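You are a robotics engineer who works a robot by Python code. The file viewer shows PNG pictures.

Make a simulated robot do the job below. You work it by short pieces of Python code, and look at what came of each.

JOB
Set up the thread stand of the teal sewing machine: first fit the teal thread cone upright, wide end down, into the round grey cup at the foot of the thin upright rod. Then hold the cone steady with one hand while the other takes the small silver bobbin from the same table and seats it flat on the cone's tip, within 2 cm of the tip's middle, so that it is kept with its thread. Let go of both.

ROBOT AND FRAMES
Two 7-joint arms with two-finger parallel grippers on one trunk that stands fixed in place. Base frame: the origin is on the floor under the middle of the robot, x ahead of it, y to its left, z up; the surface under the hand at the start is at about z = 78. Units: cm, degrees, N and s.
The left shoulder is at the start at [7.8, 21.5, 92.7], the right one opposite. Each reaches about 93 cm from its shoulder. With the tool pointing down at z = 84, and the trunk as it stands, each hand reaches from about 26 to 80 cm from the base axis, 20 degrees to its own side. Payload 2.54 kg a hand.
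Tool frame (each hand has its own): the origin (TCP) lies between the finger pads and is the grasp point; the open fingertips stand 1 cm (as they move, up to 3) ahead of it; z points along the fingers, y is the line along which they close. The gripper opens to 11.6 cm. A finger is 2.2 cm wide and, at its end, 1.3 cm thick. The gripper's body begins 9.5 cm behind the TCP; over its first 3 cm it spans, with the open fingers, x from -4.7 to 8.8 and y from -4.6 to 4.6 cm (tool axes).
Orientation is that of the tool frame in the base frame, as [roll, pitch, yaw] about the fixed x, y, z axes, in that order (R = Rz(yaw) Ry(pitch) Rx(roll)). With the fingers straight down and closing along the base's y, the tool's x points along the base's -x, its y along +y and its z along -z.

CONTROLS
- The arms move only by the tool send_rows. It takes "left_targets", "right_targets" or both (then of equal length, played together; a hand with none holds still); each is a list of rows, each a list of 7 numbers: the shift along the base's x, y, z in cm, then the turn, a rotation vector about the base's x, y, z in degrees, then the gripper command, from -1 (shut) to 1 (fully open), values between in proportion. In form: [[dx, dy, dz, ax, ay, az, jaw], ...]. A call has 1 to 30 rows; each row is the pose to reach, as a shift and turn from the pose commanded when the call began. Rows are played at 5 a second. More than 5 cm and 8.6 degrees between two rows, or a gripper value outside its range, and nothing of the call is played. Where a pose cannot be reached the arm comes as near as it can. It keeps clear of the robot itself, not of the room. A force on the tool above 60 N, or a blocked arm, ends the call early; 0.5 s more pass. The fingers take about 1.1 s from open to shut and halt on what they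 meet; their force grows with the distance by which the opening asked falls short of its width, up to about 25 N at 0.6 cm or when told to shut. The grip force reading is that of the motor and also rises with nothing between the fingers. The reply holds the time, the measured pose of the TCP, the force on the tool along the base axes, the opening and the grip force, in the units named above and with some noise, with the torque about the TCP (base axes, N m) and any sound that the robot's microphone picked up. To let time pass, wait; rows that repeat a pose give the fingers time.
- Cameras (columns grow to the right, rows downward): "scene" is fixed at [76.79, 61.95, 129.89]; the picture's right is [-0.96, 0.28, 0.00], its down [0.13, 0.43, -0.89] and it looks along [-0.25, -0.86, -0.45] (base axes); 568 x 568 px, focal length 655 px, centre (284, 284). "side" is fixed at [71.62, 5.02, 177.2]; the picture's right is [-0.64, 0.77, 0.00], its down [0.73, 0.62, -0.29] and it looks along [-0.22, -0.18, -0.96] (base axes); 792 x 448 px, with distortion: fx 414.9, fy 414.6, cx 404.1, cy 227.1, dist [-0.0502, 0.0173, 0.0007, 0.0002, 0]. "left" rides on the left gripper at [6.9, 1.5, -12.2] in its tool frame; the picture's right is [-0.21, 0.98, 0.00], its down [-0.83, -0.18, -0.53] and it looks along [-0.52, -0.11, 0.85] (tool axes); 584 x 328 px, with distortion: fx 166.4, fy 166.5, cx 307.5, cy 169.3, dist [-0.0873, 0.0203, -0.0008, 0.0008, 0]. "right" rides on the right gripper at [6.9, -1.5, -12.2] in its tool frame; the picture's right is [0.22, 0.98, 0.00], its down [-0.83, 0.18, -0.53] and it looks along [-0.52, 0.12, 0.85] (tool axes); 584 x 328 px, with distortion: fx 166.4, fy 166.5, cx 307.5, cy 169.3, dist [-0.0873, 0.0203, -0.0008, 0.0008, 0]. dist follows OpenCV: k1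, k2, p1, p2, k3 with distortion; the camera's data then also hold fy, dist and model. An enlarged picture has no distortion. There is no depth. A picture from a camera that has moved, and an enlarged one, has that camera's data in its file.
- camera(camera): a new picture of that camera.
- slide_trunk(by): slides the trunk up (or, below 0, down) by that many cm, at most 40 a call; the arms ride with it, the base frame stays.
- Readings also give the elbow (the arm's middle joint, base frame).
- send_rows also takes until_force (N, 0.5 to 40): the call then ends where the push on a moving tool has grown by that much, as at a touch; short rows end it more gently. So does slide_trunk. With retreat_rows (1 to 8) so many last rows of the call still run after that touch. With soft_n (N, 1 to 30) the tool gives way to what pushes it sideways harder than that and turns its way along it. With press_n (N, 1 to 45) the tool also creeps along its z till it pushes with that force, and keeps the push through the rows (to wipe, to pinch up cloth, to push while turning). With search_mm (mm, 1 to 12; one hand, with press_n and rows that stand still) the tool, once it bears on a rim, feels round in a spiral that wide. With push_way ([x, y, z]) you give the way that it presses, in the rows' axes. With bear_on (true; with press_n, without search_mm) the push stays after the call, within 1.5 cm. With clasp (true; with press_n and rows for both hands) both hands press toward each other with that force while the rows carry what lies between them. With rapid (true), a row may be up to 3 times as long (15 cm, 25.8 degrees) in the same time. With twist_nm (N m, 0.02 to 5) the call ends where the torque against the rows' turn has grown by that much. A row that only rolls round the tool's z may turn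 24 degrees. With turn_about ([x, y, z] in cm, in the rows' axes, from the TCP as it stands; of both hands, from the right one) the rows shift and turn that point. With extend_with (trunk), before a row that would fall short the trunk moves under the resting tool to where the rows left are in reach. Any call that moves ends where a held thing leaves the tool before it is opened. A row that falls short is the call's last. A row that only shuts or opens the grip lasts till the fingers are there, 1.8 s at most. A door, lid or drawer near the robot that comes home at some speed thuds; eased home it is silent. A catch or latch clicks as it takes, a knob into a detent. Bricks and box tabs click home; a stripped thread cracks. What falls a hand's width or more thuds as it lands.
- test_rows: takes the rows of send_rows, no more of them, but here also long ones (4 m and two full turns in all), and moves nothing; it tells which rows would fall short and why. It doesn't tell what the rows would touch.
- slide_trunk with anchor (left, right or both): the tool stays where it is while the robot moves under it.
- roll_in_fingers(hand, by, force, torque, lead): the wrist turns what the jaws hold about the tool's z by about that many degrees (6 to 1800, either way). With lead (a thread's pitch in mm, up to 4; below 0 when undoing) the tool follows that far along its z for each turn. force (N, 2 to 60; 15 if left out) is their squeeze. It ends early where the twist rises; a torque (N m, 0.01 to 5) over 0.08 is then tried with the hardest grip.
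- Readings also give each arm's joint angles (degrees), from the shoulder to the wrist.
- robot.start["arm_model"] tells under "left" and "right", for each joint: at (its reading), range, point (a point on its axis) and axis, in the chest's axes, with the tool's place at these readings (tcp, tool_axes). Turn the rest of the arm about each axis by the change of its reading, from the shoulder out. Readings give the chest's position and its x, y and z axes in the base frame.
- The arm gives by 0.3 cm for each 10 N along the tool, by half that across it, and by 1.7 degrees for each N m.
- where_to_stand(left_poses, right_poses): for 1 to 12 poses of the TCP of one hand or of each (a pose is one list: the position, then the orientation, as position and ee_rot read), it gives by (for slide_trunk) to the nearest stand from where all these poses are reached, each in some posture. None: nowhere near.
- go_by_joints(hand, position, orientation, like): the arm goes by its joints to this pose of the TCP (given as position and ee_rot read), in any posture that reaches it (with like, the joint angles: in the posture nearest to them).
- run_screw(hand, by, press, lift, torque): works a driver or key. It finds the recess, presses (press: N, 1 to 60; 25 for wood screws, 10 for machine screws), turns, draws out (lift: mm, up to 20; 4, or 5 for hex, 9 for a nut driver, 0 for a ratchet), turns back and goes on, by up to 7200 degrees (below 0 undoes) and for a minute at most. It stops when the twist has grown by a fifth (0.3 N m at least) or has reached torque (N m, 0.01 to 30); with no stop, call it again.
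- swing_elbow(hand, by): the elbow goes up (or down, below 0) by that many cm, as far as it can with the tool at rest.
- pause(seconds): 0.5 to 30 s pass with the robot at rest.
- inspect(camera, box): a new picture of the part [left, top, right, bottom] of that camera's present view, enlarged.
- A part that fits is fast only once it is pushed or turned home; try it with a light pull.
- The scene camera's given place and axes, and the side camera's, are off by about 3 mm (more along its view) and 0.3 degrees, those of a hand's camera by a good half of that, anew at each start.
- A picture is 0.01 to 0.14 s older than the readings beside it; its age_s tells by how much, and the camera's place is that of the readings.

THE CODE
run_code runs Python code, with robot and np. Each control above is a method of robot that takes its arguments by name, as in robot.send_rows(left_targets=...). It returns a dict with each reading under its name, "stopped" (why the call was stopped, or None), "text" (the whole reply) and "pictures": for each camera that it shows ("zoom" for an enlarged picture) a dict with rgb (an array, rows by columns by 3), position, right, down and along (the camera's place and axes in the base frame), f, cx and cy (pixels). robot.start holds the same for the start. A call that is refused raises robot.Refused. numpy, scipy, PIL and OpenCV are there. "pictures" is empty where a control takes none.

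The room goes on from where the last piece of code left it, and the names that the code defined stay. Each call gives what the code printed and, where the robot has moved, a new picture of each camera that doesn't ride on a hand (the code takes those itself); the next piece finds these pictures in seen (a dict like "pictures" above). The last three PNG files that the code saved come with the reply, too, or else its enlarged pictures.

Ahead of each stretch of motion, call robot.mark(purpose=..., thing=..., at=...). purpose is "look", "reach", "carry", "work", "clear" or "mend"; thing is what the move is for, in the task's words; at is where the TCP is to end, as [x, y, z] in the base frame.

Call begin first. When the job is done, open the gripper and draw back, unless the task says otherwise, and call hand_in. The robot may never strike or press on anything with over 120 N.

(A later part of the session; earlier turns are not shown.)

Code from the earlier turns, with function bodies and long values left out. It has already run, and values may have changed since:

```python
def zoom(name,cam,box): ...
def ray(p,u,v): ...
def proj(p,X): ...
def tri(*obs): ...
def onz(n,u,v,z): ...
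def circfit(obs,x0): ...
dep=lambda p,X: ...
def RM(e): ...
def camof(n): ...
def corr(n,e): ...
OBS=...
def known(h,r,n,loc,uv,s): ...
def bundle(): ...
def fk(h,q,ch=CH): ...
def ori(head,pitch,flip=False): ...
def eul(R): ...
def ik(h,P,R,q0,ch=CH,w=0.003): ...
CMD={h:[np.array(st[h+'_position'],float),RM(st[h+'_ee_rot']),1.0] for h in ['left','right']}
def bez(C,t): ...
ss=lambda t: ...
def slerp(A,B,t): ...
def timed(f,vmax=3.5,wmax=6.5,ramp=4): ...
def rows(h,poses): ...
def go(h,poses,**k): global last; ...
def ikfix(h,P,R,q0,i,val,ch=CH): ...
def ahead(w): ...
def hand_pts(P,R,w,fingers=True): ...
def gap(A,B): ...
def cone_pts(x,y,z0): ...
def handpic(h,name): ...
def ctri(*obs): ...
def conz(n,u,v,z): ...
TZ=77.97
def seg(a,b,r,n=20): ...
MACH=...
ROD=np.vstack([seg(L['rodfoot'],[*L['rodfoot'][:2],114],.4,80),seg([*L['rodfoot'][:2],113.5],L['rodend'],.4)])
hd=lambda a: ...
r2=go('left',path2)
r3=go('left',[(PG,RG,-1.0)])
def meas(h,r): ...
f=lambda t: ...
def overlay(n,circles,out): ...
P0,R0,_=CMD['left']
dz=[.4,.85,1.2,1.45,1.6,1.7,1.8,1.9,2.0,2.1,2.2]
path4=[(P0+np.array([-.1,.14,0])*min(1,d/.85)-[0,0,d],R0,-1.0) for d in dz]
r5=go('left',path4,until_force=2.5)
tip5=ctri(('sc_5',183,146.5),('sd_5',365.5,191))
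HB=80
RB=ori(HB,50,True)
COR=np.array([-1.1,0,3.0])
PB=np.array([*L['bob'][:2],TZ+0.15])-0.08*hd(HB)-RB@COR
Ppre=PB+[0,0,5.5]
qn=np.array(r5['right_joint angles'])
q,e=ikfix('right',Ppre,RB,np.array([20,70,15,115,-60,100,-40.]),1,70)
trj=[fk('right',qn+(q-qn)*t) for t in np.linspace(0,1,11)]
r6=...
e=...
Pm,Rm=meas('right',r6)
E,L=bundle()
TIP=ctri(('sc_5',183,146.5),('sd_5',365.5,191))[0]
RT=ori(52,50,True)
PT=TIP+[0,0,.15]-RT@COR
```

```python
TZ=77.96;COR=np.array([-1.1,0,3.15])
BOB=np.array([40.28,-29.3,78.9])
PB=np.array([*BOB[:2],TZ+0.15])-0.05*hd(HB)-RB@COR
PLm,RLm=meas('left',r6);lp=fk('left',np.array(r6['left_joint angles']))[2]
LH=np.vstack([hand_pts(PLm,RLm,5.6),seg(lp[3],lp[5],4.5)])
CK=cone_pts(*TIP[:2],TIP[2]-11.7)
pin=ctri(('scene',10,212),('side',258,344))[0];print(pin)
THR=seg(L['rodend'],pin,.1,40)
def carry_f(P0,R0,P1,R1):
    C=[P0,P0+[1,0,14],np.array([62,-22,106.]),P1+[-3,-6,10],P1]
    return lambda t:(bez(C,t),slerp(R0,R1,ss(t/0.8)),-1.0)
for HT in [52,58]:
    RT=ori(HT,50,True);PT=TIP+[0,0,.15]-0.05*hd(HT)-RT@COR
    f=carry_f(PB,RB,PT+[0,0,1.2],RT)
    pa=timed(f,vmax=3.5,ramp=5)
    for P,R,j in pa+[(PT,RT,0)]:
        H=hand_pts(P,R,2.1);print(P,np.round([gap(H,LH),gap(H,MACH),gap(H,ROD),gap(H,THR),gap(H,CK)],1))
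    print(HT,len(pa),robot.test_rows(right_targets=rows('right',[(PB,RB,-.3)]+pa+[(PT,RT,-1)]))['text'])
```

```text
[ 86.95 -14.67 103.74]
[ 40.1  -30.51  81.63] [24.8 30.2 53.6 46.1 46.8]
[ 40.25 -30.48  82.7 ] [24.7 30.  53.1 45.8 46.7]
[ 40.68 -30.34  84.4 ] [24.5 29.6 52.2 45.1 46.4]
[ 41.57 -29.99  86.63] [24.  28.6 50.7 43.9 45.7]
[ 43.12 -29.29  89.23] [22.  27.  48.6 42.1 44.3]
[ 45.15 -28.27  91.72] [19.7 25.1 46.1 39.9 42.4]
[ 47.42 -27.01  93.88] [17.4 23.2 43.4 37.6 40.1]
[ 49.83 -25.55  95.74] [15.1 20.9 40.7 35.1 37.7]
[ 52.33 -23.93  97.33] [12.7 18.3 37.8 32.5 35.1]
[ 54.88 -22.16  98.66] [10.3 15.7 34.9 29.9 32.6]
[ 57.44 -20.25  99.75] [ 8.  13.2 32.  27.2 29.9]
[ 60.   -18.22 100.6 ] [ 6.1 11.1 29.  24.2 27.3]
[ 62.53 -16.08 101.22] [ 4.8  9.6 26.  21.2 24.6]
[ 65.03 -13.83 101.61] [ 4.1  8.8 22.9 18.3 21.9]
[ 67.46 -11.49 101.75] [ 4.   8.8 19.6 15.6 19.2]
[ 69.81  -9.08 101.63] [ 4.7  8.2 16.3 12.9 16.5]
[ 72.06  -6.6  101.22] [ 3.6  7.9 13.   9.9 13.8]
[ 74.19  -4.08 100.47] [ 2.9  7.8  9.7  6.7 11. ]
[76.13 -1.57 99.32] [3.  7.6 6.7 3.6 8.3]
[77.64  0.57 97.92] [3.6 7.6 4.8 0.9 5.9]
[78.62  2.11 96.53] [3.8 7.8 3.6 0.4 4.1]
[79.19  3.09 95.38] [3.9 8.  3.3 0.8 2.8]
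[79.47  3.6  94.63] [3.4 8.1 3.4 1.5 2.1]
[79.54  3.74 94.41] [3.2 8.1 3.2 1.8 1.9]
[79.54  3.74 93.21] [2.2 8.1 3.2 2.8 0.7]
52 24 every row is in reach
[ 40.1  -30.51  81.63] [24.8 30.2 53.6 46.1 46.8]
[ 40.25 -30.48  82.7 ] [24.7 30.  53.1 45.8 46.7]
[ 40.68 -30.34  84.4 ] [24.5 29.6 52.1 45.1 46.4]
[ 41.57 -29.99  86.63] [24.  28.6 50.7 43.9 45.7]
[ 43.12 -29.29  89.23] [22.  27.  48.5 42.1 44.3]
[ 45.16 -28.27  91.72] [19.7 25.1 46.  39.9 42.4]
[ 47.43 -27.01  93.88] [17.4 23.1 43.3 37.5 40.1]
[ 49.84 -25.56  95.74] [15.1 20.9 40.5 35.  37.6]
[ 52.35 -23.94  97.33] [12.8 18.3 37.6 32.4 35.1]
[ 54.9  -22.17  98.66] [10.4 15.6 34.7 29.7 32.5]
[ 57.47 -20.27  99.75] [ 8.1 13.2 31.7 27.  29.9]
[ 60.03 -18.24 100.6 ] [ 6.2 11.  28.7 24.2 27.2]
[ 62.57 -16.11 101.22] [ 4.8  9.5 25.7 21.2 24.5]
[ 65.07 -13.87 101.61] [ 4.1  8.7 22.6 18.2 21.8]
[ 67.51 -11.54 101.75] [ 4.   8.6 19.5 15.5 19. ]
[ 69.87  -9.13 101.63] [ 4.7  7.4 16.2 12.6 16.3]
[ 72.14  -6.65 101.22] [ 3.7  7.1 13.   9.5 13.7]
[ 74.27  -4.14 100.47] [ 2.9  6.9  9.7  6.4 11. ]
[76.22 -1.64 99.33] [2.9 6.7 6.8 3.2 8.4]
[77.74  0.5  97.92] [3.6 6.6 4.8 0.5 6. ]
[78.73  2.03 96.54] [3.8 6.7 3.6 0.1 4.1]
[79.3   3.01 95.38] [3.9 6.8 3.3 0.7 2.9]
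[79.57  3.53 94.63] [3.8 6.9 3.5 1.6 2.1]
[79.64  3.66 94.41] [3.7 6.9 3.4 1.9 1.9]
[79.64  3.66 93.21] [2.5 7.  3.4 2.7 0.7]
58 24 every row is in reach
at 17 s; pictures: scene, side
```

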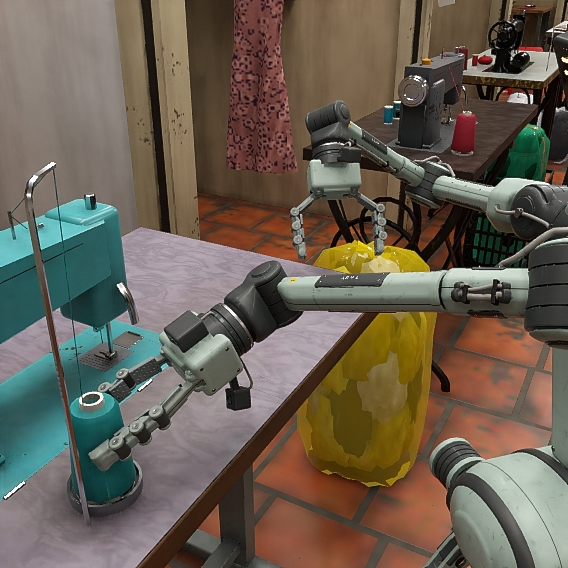

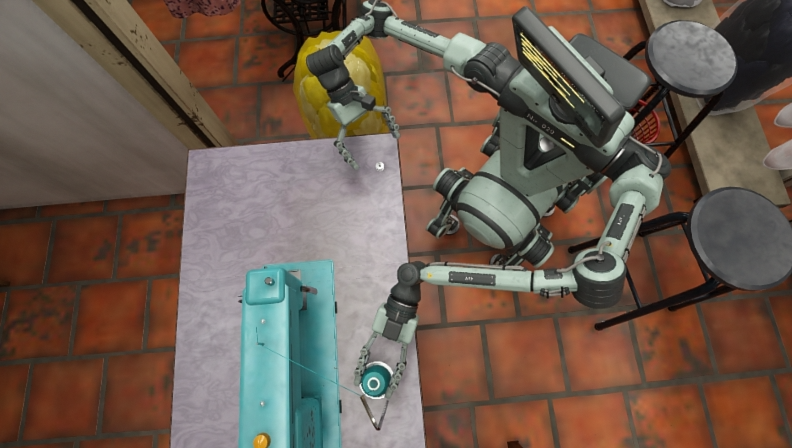

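```python
P0,R0,_=CMD['right']
fr=[.08,.25,.48,.7,.85,.93,.975,1.0];jw=[.6,.25,-.1,-.3,-.3,-.3,-.3,-.3]
path6=[(P0+(PB-P0)*np.array([min(1,a/.7),min(1,a/.7),a]),RB,j) for a,j in zip(fr,jw)]
robot.mark(purpose='reach',thing='small silver bobbin',at=[float(a) for a in PB])
r7=go('right',path6,until_force=4)
print(PB)
p=robot.camera(camera='right')['pictures']['right'];uv=proj(p,BOB)[0]
zoom('r_7z','right',[int(uv[0]-55),int(uv[1]-25),int(uv[0]+55),int(uv[1]+37)])
zoom('sd_7','side',[345,120,415,190]);
```

```text
clock: 19.8
left_position: [79.36, 4.37, 86.15]
left_ee_rot: [179.9, 67.9, -160.3]
left_contact_force: [-0.8, 0.4, -0.1]
left_ft_torque: [-0.04, 0.01, 0.0]
left_grip_width: 5.59
left_gripper_force: 24.8
left_joint angles: [113.3, 6.2, -121.5, 76.5, 48.8, -71.9, 104.5]
left_elbow: [40.24, 23.73, 105.56]
right_position: [40.03, -30.52, 81.16]
right_ee_rot: [179.8, -40.0, 80.0]
right_contact_force: [0.2, -0.2, -0.3]
right_ft_torque: [-0.02, 0.02, 0.03]
right_grip_width: 4.03
right_gripper_force: 0.0
right_joint angles: [1.1, 69.7, 25.1, 118.9, -64.1, 96.4, -46.0]
right_elbow: [9.68, -54.18, 81.24]
right joints allow a turn about the tool's z of: [220.0, -130.0]
trunk travel left (down, up): [-16.3, 12.6]
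chest position: [4.8, 0.12, 92.69]
chest axes: [[1.0, 0.0, 0.0], [0.0, 1.0, 0.0001], [0.0, -0.0001, 1.0]]
[ 40.07 -30.51  81.23]
r_7z (327, 584, 3) {'position': array([ 38.2 , -32.83,  94.97]), 'right': array([ 0.99, -0.01,  0.14]), 'down': array([ 0.01, -0.99, -0.12]), 'along': array([ 0.14,  0.12, -0.98]), 'f': 864.8, 'cx': 310.8, 'cy': 218.1, 'age_s': 0.033}
sd_7 (447, 792, 3) {'position': array([ 71.62,   5.02, 177.2 ]), 'right': array([-0.64,  0.77,  0.  ]), 'down': array([ 0.73,  0.62, -0.29]), 'along': array([-0.22, -0.18, -0.96]), 'f': 2629.6, 'cx': 549.5, 'cy': 682.7, 'age_s': 0.015}
at 20 s; pictures: scene, side, r_7z.png, sd_7.png
```

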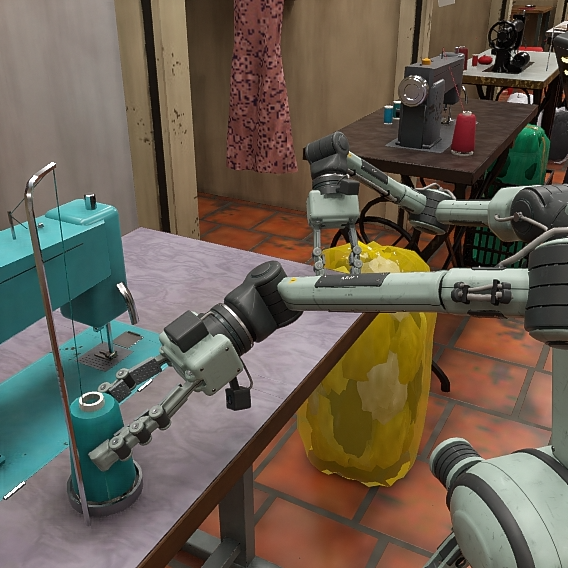

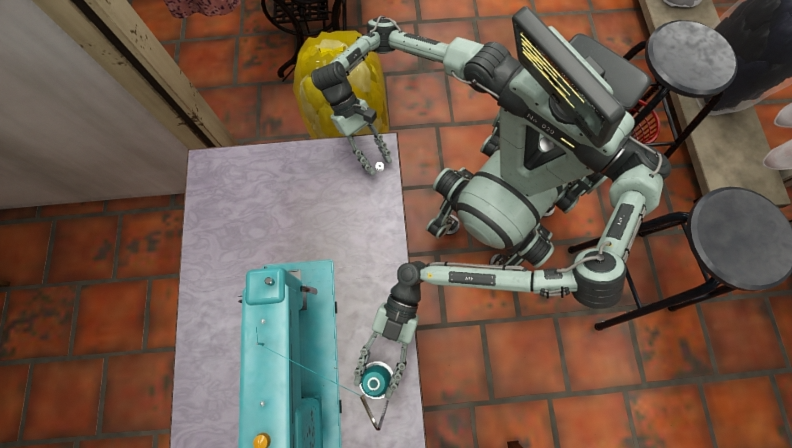

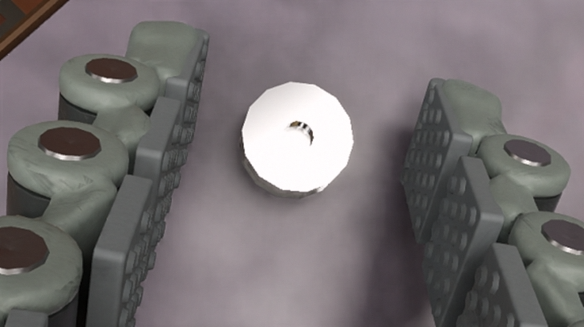

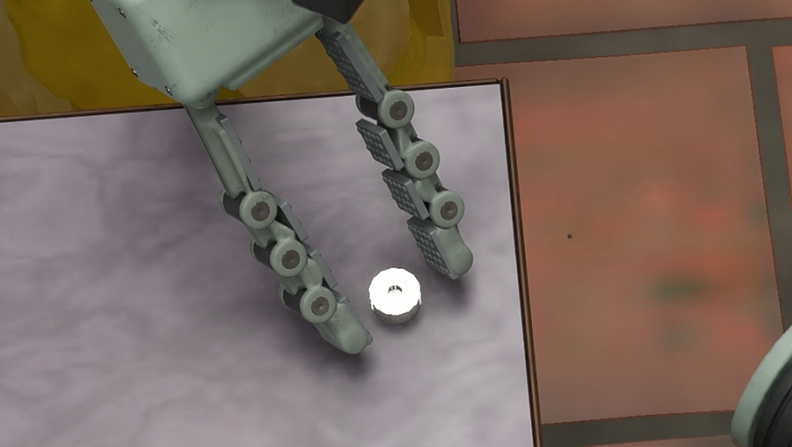

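```python
Pm,Rm=meas('right',r7)
for a in [2.8,3.0]:
    pts=[Pm+Rm@[x,s*2.015,a] for s in(-1,1) for x in(-1.1,1.1)]
    print(a,np.array(pts)[:,2],proj(corr('r_7z',E),pts).round(0).tolist(),proj(corr('sd_7',E),pts).round(0).tolist())
for a,b in [((111,68),(449,210)),((69,142),(423.5,160)),((527,151),(320,306))]:
    X,e=ctri(('r_7z',*a),('sd_7',*b));print(Rm.T@(X-Pm),e)
print(conz('r_7z',298,136.5,78.9),conz('sd_7',395,291,78.9))
```

```text
2.8 [78.3  79.72 78.31 79.73] [[187.0, 138.0], [204.0, 30.0], [390.0, 177.0], [421.0, 75.0]] [[429.0, 264.0], [454.0, 278.0], [352.0, 321.0], [376.0, 336.0]]
3.0 [78.15 79.56 78.16 79.57] [[188.0, 133.0], [205.0, 27.0], [389.0, 172.0], [419.0, 71.0]] [[431.0, 268.0], [456.0, 281.0], [355.0, 325.0], [378.0, 340.0]]
[ 1.23 -3.17  0.17] [0.0, 0.0]
[ 1.21 -3.23 -2.25] [0.0, 0.0]
[1.24 3.42 0.14] [0.01, 0.01]
[ 40.3  -29.29  78.9 ] [ 40.23 -29.28  78.9 ]
at 20 s; pictures: none, as the robot has not moved
```

```python
JB=-0.72
r8=go('right',[(PB,RB,JB)])
zoom('r_8z','right',[int(uv[0]-55),int(uv[1]-25),int(uv[0]+55),int(uv[1]+37)])
zoom('sd_8','side',[345,120,415,190]);
```

```text
clock: 20.8
left_position: [79.36, 4.37, 86.15]
left_ee_rot: [179.9, 67.9, -160.3]
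left_contact_force: [-0.4, 0.6, -0.2]
left_mean force: [-0.21, -0.22, -0.3]
left_ft_torque: [-0.03, -0.01, 0.0]
left_grip_width: 5.59
left_gripper_force: 25.4
left_joint angles: [113.3, 6.2, -121.5, 76.5, 48.8, -71.9, 104.5]
left_elbow: [40.24, 23.73, 105.56]
right_position: [40.03, -30.52, 81.15]
right_ee_rot: [179.8, -40.0, 80.0]
right_contact_force: [0.3, -0.5, 0.0]
right_mean force: [0.04, 0.04, 0.16]
right_ft_torque: [-0.03, 0.0, 0.02]
right_grip_width: 2.06
right_gripper_force: 13.4
right_joint angles: [1.1, 69.7, 25.1, 118.9, -64.1, 96.4, -46.0]
right_elbow: [9.68, -54.18, 81.24]
right joints allow a turn about the tool's z of: [220.0, -130.0]
trunk travel left (down, up): [-16.3, 12.6]
chest position: [4.8, 0.12, 92.69]
chest axes: [[1.0, 0.0, 0.0], [0.0, 1.0, 0.0], [0.0, 0.0, 1.0]]
r_8z (327, 584, 3) {'position': array([ 38.2 , -32.83,  94.96]), 'right': array([ 0.99, -0.01,  0.14]), 'down': array([ 0.01, -0.99, -0.12]), 'along': array([ 0.14,  0.12, -0.98]), 'f': 864.8, 'cx': 310.8, 'cy': 218.1, 'age_s': 0.02}
sd_8 (447, 792, 3) {'position': array([ 71.62,   5.02, 177.2 ]), 'right': array([-0.64,  0.77,  0.  ]), 'down': array([ 0.73,  0.62, -0.29]), 'along': array([-0.22, -0.18, -0.96]), 'f': 2629.6, 'cx': 549.5, 'cy': 682.7, 'age_s': 0.036}
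at 21 s; pictures: scene, side, r_8z.png, sd_8.png
```

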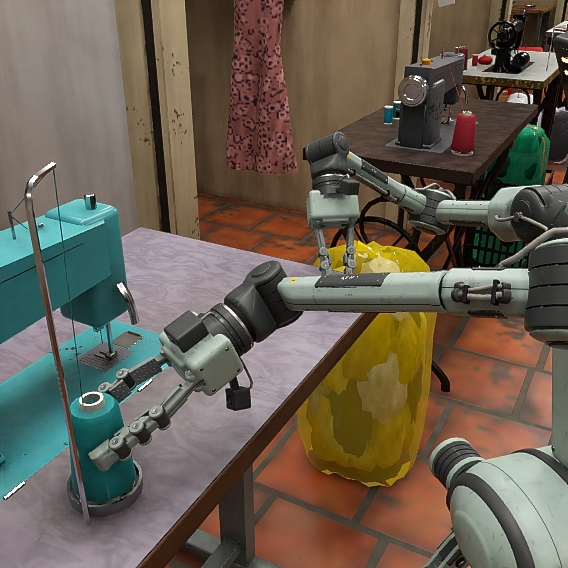

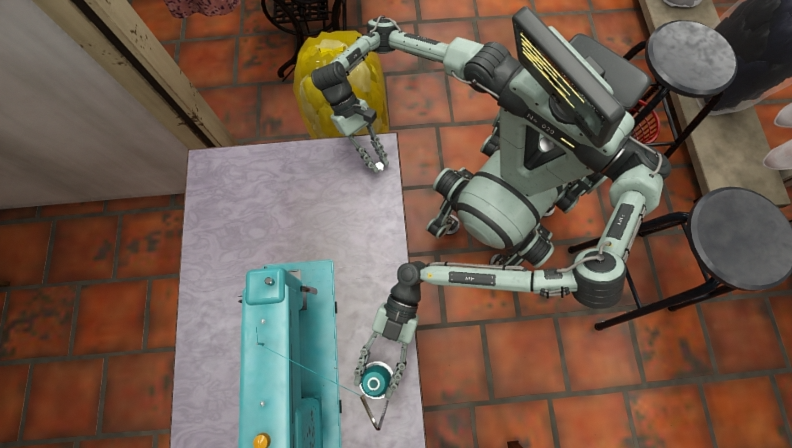

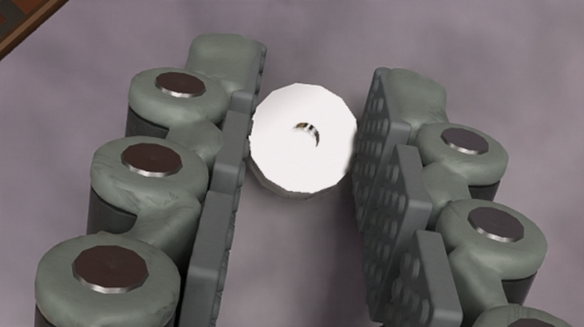

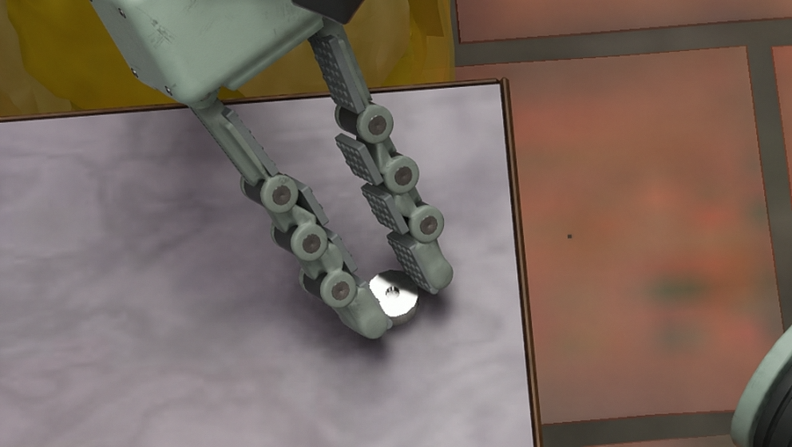

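```python
Pm,Rm=meas('right',r8)
b8=conz('r_8z',304,137.5,78.9);BOTL=Rm.T@(np.array([*b8[:2],TZ])-Pm);TOPL=Rm.T@(b8-Pm);print(b8,BOTL)
def hand2(P,R,w,cy):
    H=hand_pts(P,R,w);loc=(H[:,:3]-P)@R
    keep=~((loc[:,2]<-9.5)&((loc[:,0]>2.8)|((loc[:,0]<-3)&(abs(loc[:,1])>2.6))))
    ex=np.array([[7.6,cy,-13.3,2.2],[5.5,cy*.7,-14.2,1.2]])
    return np.vstack([H[keep],np.c_[ex[:,:3]@R.T+P,ex[:,3]]])
LH=np.vstack([hand2(PLm,RLm,5.6,1.6),seg(lp[3],lp[5],4.5)])
t0=ctri(('sc_5',158,162),('sd_5',366,220))[0];print(t0)
THR2=seg(t0+[0,0,3],L['rodend'],.1,50)
HT=56;RT=ori(HT,50,True);PT=TIP-RT@BOTL
P1=PT+[0,0,1.0]
C=[PB,PB+[1,0,14],np.array([63,-23,107.]),P1+[-3,-7,7],P1]
path8=timed(lambda t:(bez(C,t),slerp(RB,RT,ss(t/0.8)),JB),vmax=3.3,ramp=5)
for P,R,j in path8[8:]+[(PT,RT,0)]:
    H=hand2(P,R,2.1,-1.6);print(P,np.round([gap(H,LH),gap(H,MACH),gap(H,ROD),gap(H,THR),gap(H,THR2),gap(H,CK)],1))
print(len(path8),robot.test_rows(right_targets=rows('right',path8+[(PT,RT,JB)]))['text'])
```

```text
[ 40.41 -29.31  78.9 ] [-1.08  0.15  3.26]
[81.11  5.45 90.01]
[ 51.61 -25.    96.68] [14.1 19.1 41.8 34.5 39.  36.2]
[ 54.06 -23.44  97.97] [11.7 16.5 38.9 31.6 36.1 33.8]
[ 56.54 -21.73  99.  ] [ 9.5 14.  36.  28.6 33.2 31.3]
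[ 59.01 -19.9   99.81] [ 7.6 11.7 32.9 25.7 30.2 28.7]
[ 61.45 -17.95 100.38] [ 6.   9.8 29.8 22.8 27.2 26.1]
[ 63.84 -15.88 100.72] [ 4.8  8.5 26.7 20.1 24.1 23.5]
[ 66.17 -13.73 100.84] [ 4.3  7.9 23.5 17.4 21.1 20.8]
[ 68.42 -11.48 100.74] [ 4.3  7.8 20.3 14.9 18.  18.1]
[ 70.57  -9.16 100.41] [ 4.5  7.1 17.1 12.9 15.  15.4]
[72.61 -6.79 99.86] [ 3.6  7.  14.  11.2 12.  12.7]
[74.51 -4.37 99.06] [ 2.3  6.9 10.9  9.1  9.  10. ]
[76.24 -1.92 98.  ] [2.  6.8 7.9 6.8 6.1 7.3]
[77.61  0.22 96.84] [2.7 7.  5.7 4.8 3.8 5.1]
[78.53  1.84 95.75] [3.2 7.3 4.4 3.7 2.1 3.4]
[79.1   2.95 94.87] [3.4 7.5 4.  3.4 1.1 2.4]
[79.39  3.57 94.3 ] [3.5 7.7 3.6 3.4 0.7 1.8]
[79.46  3.75 94.13] [3.5 7.7 3.4 3.5 0.6 1.6]
[79.46  3.75 93.13] [2.8 7.7 3.4 4.1 1.  0.6]
25 every row is in reach
at 21 s; pictures: scene, side
```

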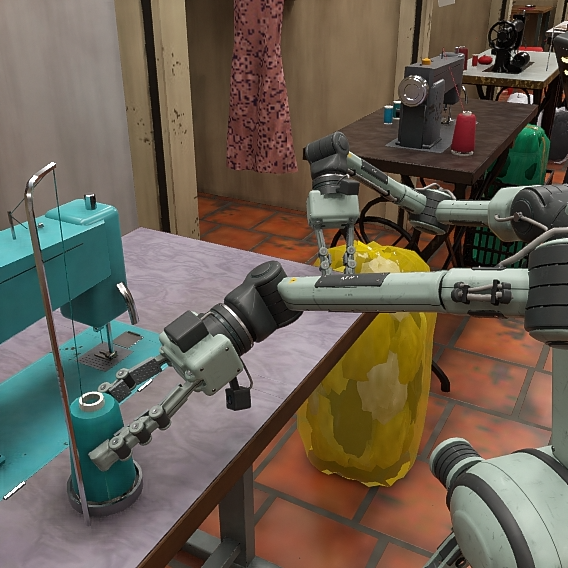

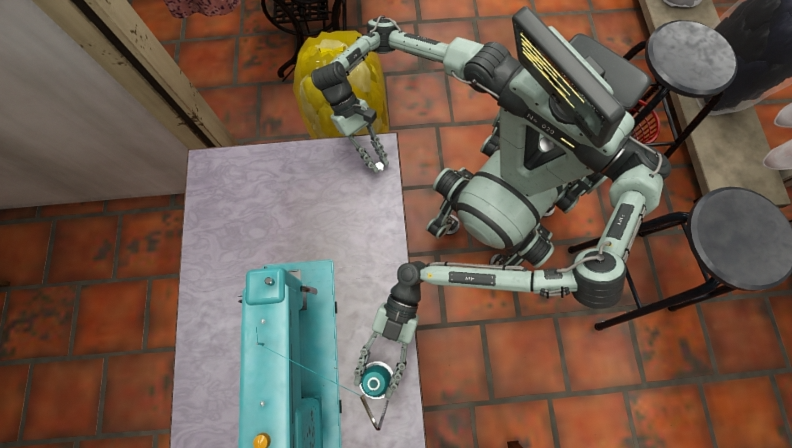

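```python
C=[PB,PB+[1,0,14],np.array([63,-23,107.]),P1+[-0.5,-7.5,7.5],P1]
path8=timed(lambda t:(bez(C,t),slerp(RB,RT,ss(t/0.8)),JB),vmax=3.3,ramp=5)
G=np.array([[gap(H,LH),gap(H,MACH),gap(H,ROD),gap(H,THR)] for H in [hand2(P,R,2.1,-1.6) for P,R,j in path8]]).min(0);print(G)
tr=robot.test_rows(right_targets=rows('right',path8+[(PT,RT,JB)]))['text'];print(len(path8),tr)
if G.min()>2 and tr.startswith('every'):
    robot.mark(purpose='carry',thing='small silver bobbin',at=[float(a) for a in PT])
    r9=go('right',path8)
    zoom('r_9z','right',[int(uv[0]-55),int(uv[1]-25),int(uv[0]+55),int(uv[1]+37)])
    zoom('sc_9','scene',[42,340,137,435]);zoom('sd_9','side',[338,348,408,418]);
```

```text
[2.8  6.17 3.39 3.12]
25 every row is in reach
clock: 26.5
left_position: [79.37, 4.37, 86.14]
left_ee_rot: [179.9, 67.9, -160.3]
left_contact_force: [-0.3, 0.2, 0.3]
left_ft_torque: [-0.03, -0.01, -0.03]
left_grip_width: 5.59
left_gripper_force: 24.9
left_joint angles: [113.3, 6.2, -121.4, 76.5, 48.9, -71.9, 104.5]
left_elbow: [40.24, 23.73, 105.56]
right_position: [79.45, 3.78, 94.17]
right_ee_rot: [-179.7, -40.0, 56.0]
right_contact_force: [-0.1, -0.3, 0.2]
right_ft_torque: [-0.02, 0.03, 0.0]
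right_grip_width: 2.06
right_gripper_force: 14.2
right_joint angles: [97.8, 1.7, -53.5, 31.8, -99.4, 79.9, -27.2]
right_elbow: [42.38, -20.85, 98.58]
right joints allow a turn about the tool's z of: [200.0, -140.0]
trunk travel left (down, up): [-16.3, 12.6]
chest position: [4.8, 0.12, 92.65]
chest axes: [[1.0, 0.0, 0.0], [0.0, 1.0, -0.0001], [0.0, 0.0001, 1.0]]
r_9z (327, 584, 3) {'position': array([ 76.88,   2.35, 107.83]), 'right': array([ 0.9 , -0.41,  0.13]), 'down': array([-0.39, -0.91, -0.12]), 'along': array([ 0.17,  0.06, -0.98]), 'f': 864.8, 'cx': 310.8, 'cy': 218.1, 'age_s': 0.023}
sc_9 (568, 568, 3) {'position': array([ 76.79,  61.95, 129.89]), 'right': array([-0.96,  0.28,  0.  ]), 'down': array([ 0.13,  0.43, -0.89]), 'along': array([-0.25, -0.86, -0.45]), 'f': 3917.7, 'cx': 1446.9, 'cy': -334.8, 'age_s': 0.019}
sd_9 (447, 792, 3) {'position': array([ 71.62,   5.02, 177.2 ]), 'right': array([-0.64,  0.77,  0.  ]), 'down': array([ 0.73,  0.62, -0.29]), 'along': array([-0.22, -0.18, -0.96]), 'f': 2589.1, 'cx': 592.1, 'cy': -757.6, 'age_s': 0.038}
at 27 s; pictures: scene, side, r_9z.png, sc_9.png, sd_9.png
```

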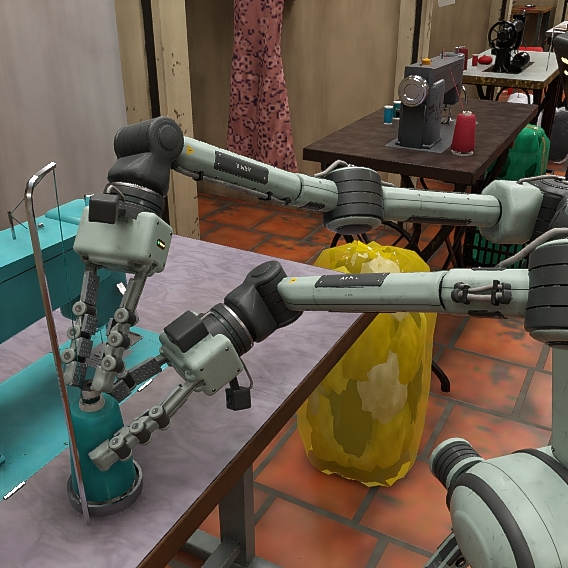

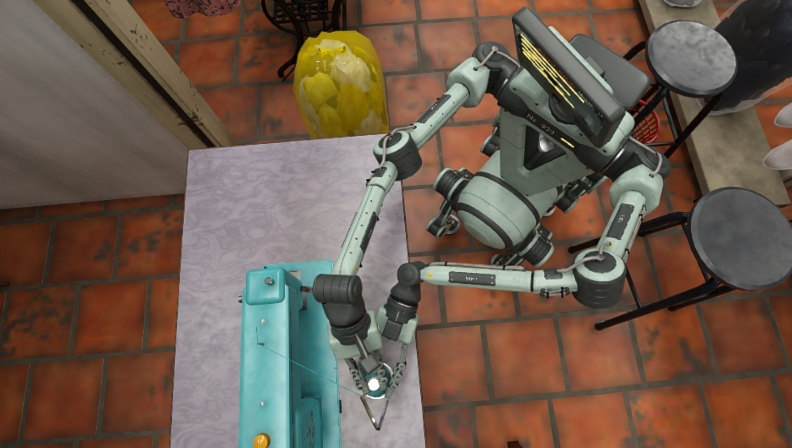

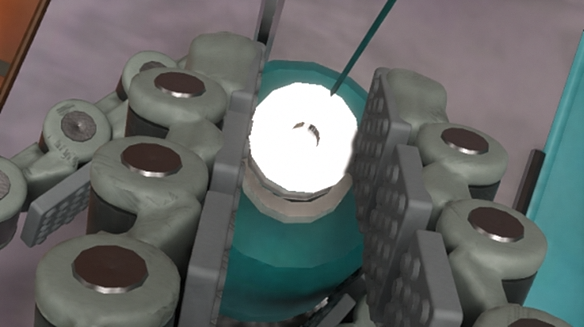

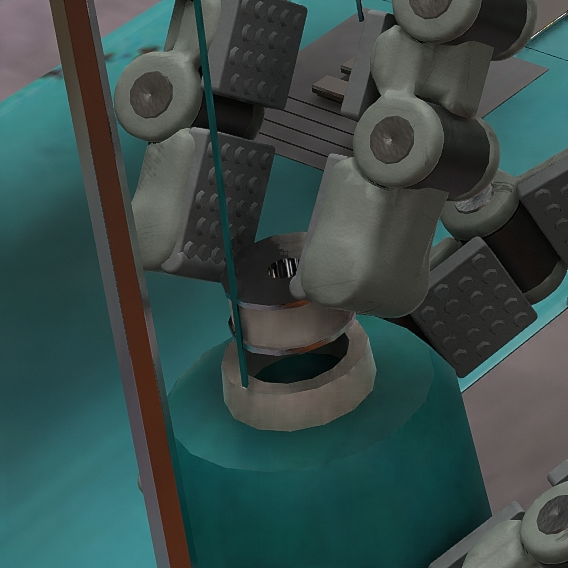

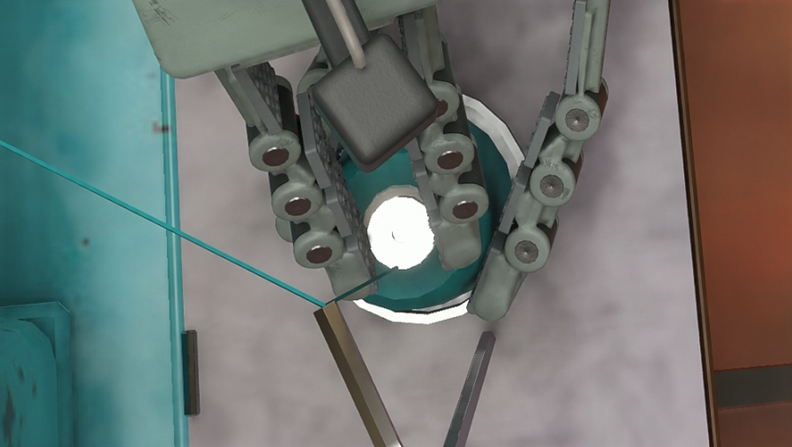

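```python
Pm,Rm=meas('right',r9)
b9=ctri(('sc_9',285,268),('sd_9',400.5,232));print(b9,Pm+Rm@TOPL,TIP)
print(proj(corr('sc_9',E),TIP),proj(corr('sd_9',E),TIP),proj(corr('r_9z',E),TIP))
cc=[(TIP,1.23,(255,0,0)),(b9[0],1.05,(0,120,255)),(b9[0]-[0,0,.95],1.05,(255,255,0))]
overlay('sc_9',cc,'o1.png');overlay('r_9z',cc,'o2.png')
```

```text
(array([80.22,  4.8 , 91.72]), [0.01, 0.01]) [80.27  4.75 91.92] [80.29  4.71 89.94]
[[295.18 352.95]] [[400.38 227.61]] [[296.86 155.25]]
at 27 s; pictures: o1.png, o2.png
```

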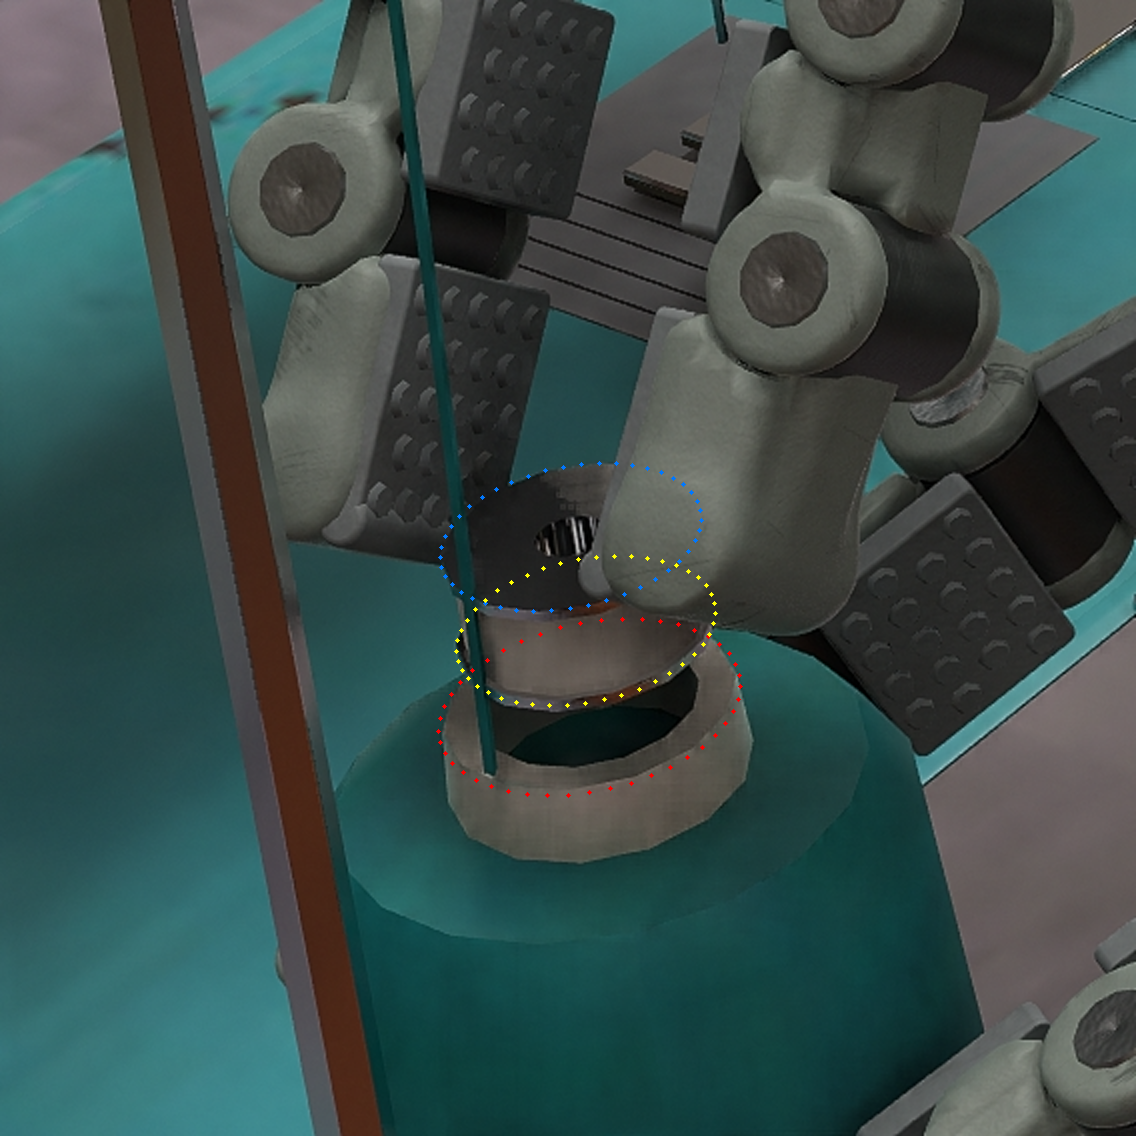

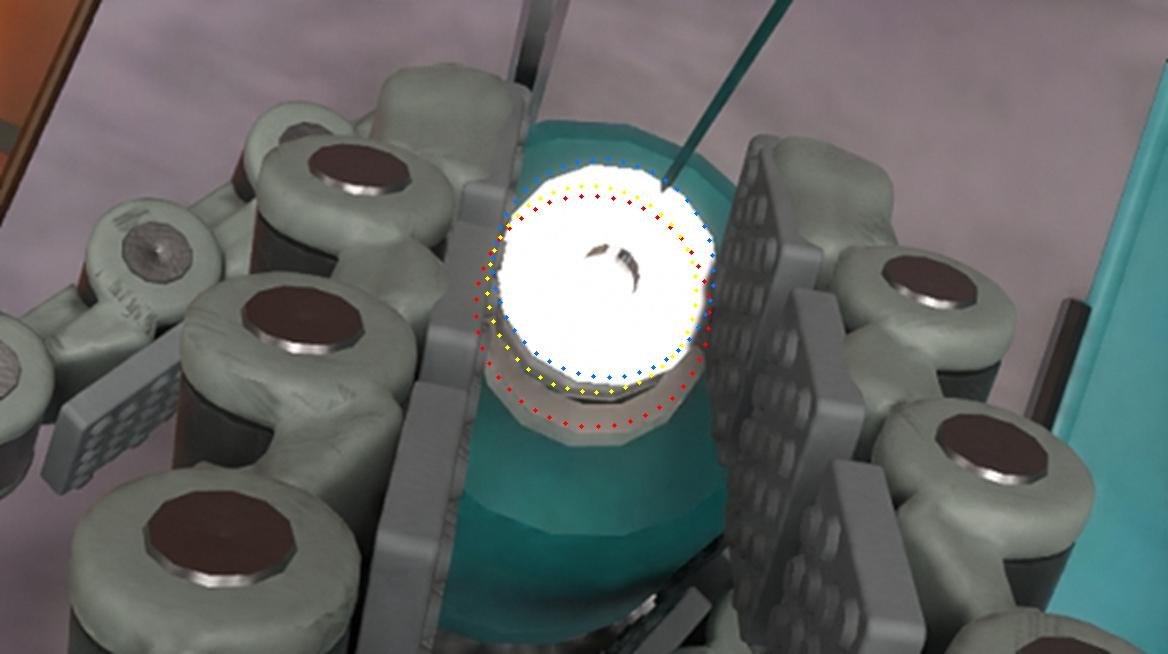

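```python
P0,R0,_=CMD['right']
dz=[.22,.46,.63,.74,.82,.88,.94,1.0]
path9=[(P0+np.array([.07,-.09,0])*min(1,d/.46)-[0,0,d],R0,JB) for d in dz]
robot.mark(purpose='carry',thing='small silver bobbin',at=[float(a) for a in path9[5][0]])
r10=go('right',path9,until_force=1.8)
zoom('r_10z','right',[int(uv[0]-55),int(uv[1]-25),int(uv[0]+55),int(uv[1]+37)])
zoom('sc_10','scene',[42,340,137,435]);zoom('sd_10','side',[338,348,408,418]);
```

```text
clock: 28.5
left_position: [79.37, 4.37, 86.14]
left_ee_rot: [179.9, 67.9, -160.3]
left_contact_force: [0.6, -0.6, -0.6]
left_ft_torque: [-0.06, 0.0, 0.02]
left_grip_width: 5.59
left_gripper_force: 24.7
left_joint angles: [113.3, 6.2, -121.4, 76.5, 48.8, -71.9, 104.5]
left_elbow: [40.24, 23.73, 105.56]
right_position: [79.51, 3.68, 93.21]
right_ee_rot: [-179.9, -40.0, 56.0]
right_contact_force: [0.0, 0.3, 0.3]
right_ft_torque: [-0.02, 0.0, 0.01]
right_grip_width: 2.06
right_gripper_force: 13.8
right_joint angles: [96.4, 2.6, -53.7, 33.9, -99.6, 79.4, -26.6]
right_elbow: [42.38, -21.5, 97.76]
right joints allow a turn about the tool's z of: [200.0, -140.0]
trunk travel left (down, up): [-16.3, 12.6]
chest position: [4.8, 0.12, 92.65]
chest axes: [[1.0, 0.0, 0.0], [0.0, 1.0, 0.0001], [0.0, -0.0001, 1.0]]
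r_10z (327, 584, 3) {'position': array([ 76.91,   2.14, 106.86]), 'right': array([ 0.9 , -0.41,  0.14]), 'down': array([-0.39, -0.91, -0.12]), 'along': array([ 0.17,  0.06, -0.98]), 'f': 864.8, 'cx': 310.8, 'cy': 218.1, 'age_s': 0.03}
sc_10 (568, 568, 3) {'position': array([ 76.79,  61.95, 129.89]), 'right': array([-0.96,  0.28,  0.  ]), 'down': array([ 0.13,  0.43, -0.89]), 'along': array([-0.25, -0.86, -0.45]), 'f': 3917.7, 'cx': 1446.9, 'cy': -334.8, 'age_s': 0.026}
sd_10 (447, 792, 3) {'position': array([ 71.62,   5.02, 177.2 ]), 'right': array([-0.64,  0.77,  0.  ]), 'down': array([ 0.73,  0.62, -0.29]), 'along': array([-0.22, -0.18, -0.96]), 'f': 2589.1, 'cx': 592.1, 'cy': -757.6, 'age_s': 0.046}
at 29 s; pictures: scene, side, r_10z.png, sc_10.png, sd_10.png
```

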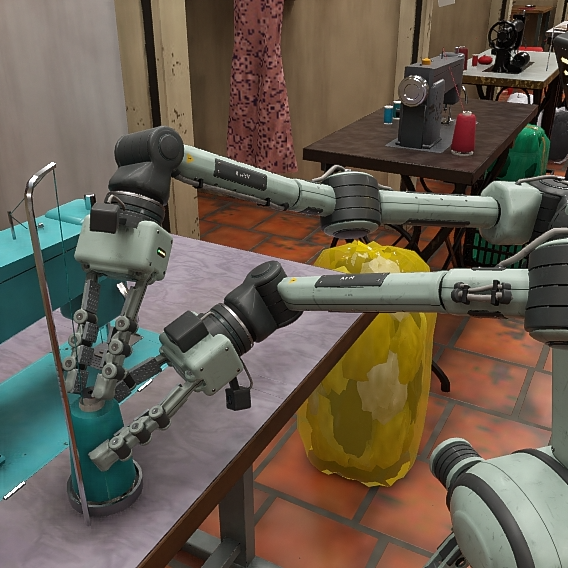

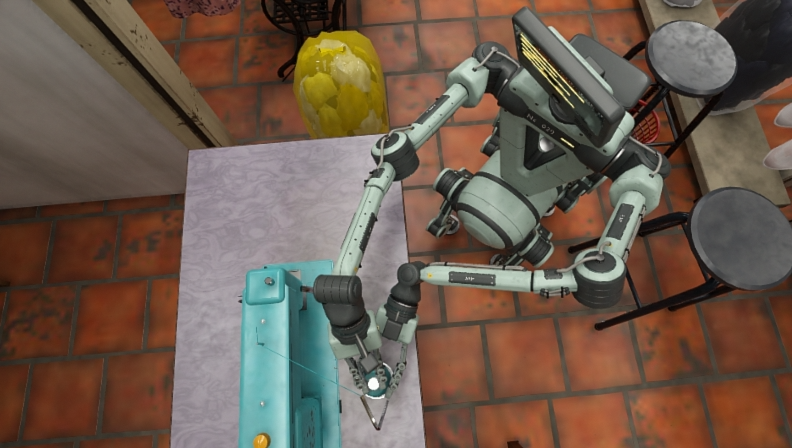

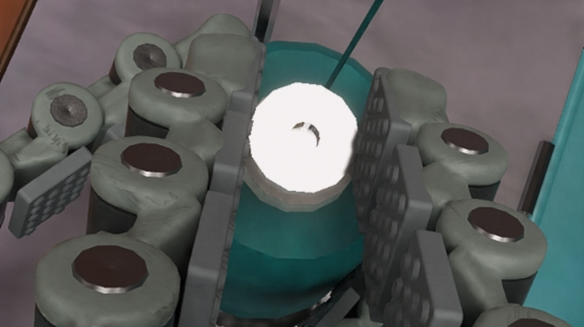

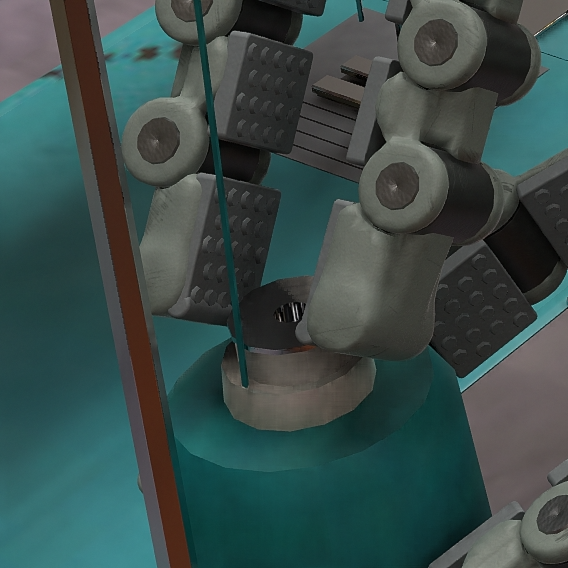

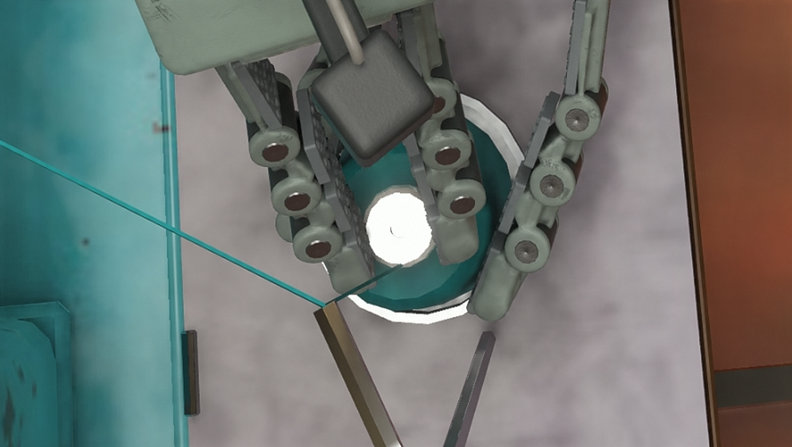

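```python
P0,R0,_=CMD['right']
path10=[(P0-[0,0,d],R0,JB) for d in np.arange(1,13)*0.06]
robot.mark(purpose='carry',thing='small silver bobbin',at=[float(a) for a in path10[3][0]])
r11=go('right',path10,until_force=1.8)
zoom('r_11z','right',[int(uv[0]-55),int(uv[1]-25),int(uv[0]+55),int(uv[1]+37)])
zoom('sc_11','scene',[42,340,137,435]);zoom('l_11','left',[265,180,365,236]);
```

```text
clock: 30.2
left_position: [79.37, 4.37, 86.14]
left_ee_rot: [-180.0, 67.8, -160.2]
left_contact_force: [0.0, -0.3, -1.0]
left_ft_torque: [-0.03, 0.0, 0.02]
left_grip_width: 5.59
left_gripper_force: 24.6
left_joint angles: [113.3, 6.2, -121.4, 76.5, 48.8, -71.9, 104.5]
left_elbow: [40.24, 23.73, 105.56]
right_position: [79.45, 3.7, 92.93]
right_ee_rot: [-179.9, -40.0, 56.0]
right_contact_force: [0.9, 0.0, 0.3]
right_ft_torque: [0.0, -0.02, -0.04]
right_grip_width: 2.06
right_gripper_force: 14.1
right_joint angles: [96.1, 2.8, -53.8, 34.3, -99.6, 79.3, -26.5]
right_elbow: [42.1, -21.73, 97.56]
right joints allow a turn about the tool's z of: [200.0, -140.0]
trunk travel left (down, up): [-16.3, 12.6]
chest position: [4.8, 0.12, 92.65]
chest axes: [[1.0, 0.0, 0.0], [0.0, 1.0, 0.0], [0.0, 0.0, 1.0]]
stopped in row 6 (right hand): the force on the tool changed by as much as was asked; the commanded pose now lies on the row's line, as far along as the tool got
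r_11z (327, 584, 3) {'position': array([ 76.99,   2.23, 106.78]), 'right': array([ 0.9 , -0.41,  0.13]), 'down': array([-0.39, -0.91, -0.12]), 'along': array([ 0.17,  0.06, -0.98]), 'f': 864.8, 'cx': 310.8, 'cy': 218.1, 'age_s': 0.047}
sc_11 (568, 568, 3) {'position': array([ 76.79,  61.95, 129.89]), 'right': array([-0.96,  0.28,  0.  ]), 'down': array([ 0.13,  0.43, -0.89]), 'along': array([-0.25, -0.86, -0.45]), 'f': 3917.7, 'cx': 1446.9, 'cy': -334.8, 'age_s': 0.043}
l_11 (327, 584, 3) {'position': array([65.92,  1.18, 84.36]), 'right': array([-0.25,  0.95,  0.2 ]), 'down': array([-0.11, -0.23,  0.97]), 'along': array([0.96, 0.22, 0.16]), 'f': 943.9, 'cx': 248.0, 'cy': -60.7, 'age_s': 0.023}
at 30 s; pictures: scene, side, r_11z.png, sc_11.png, l_11.png
```

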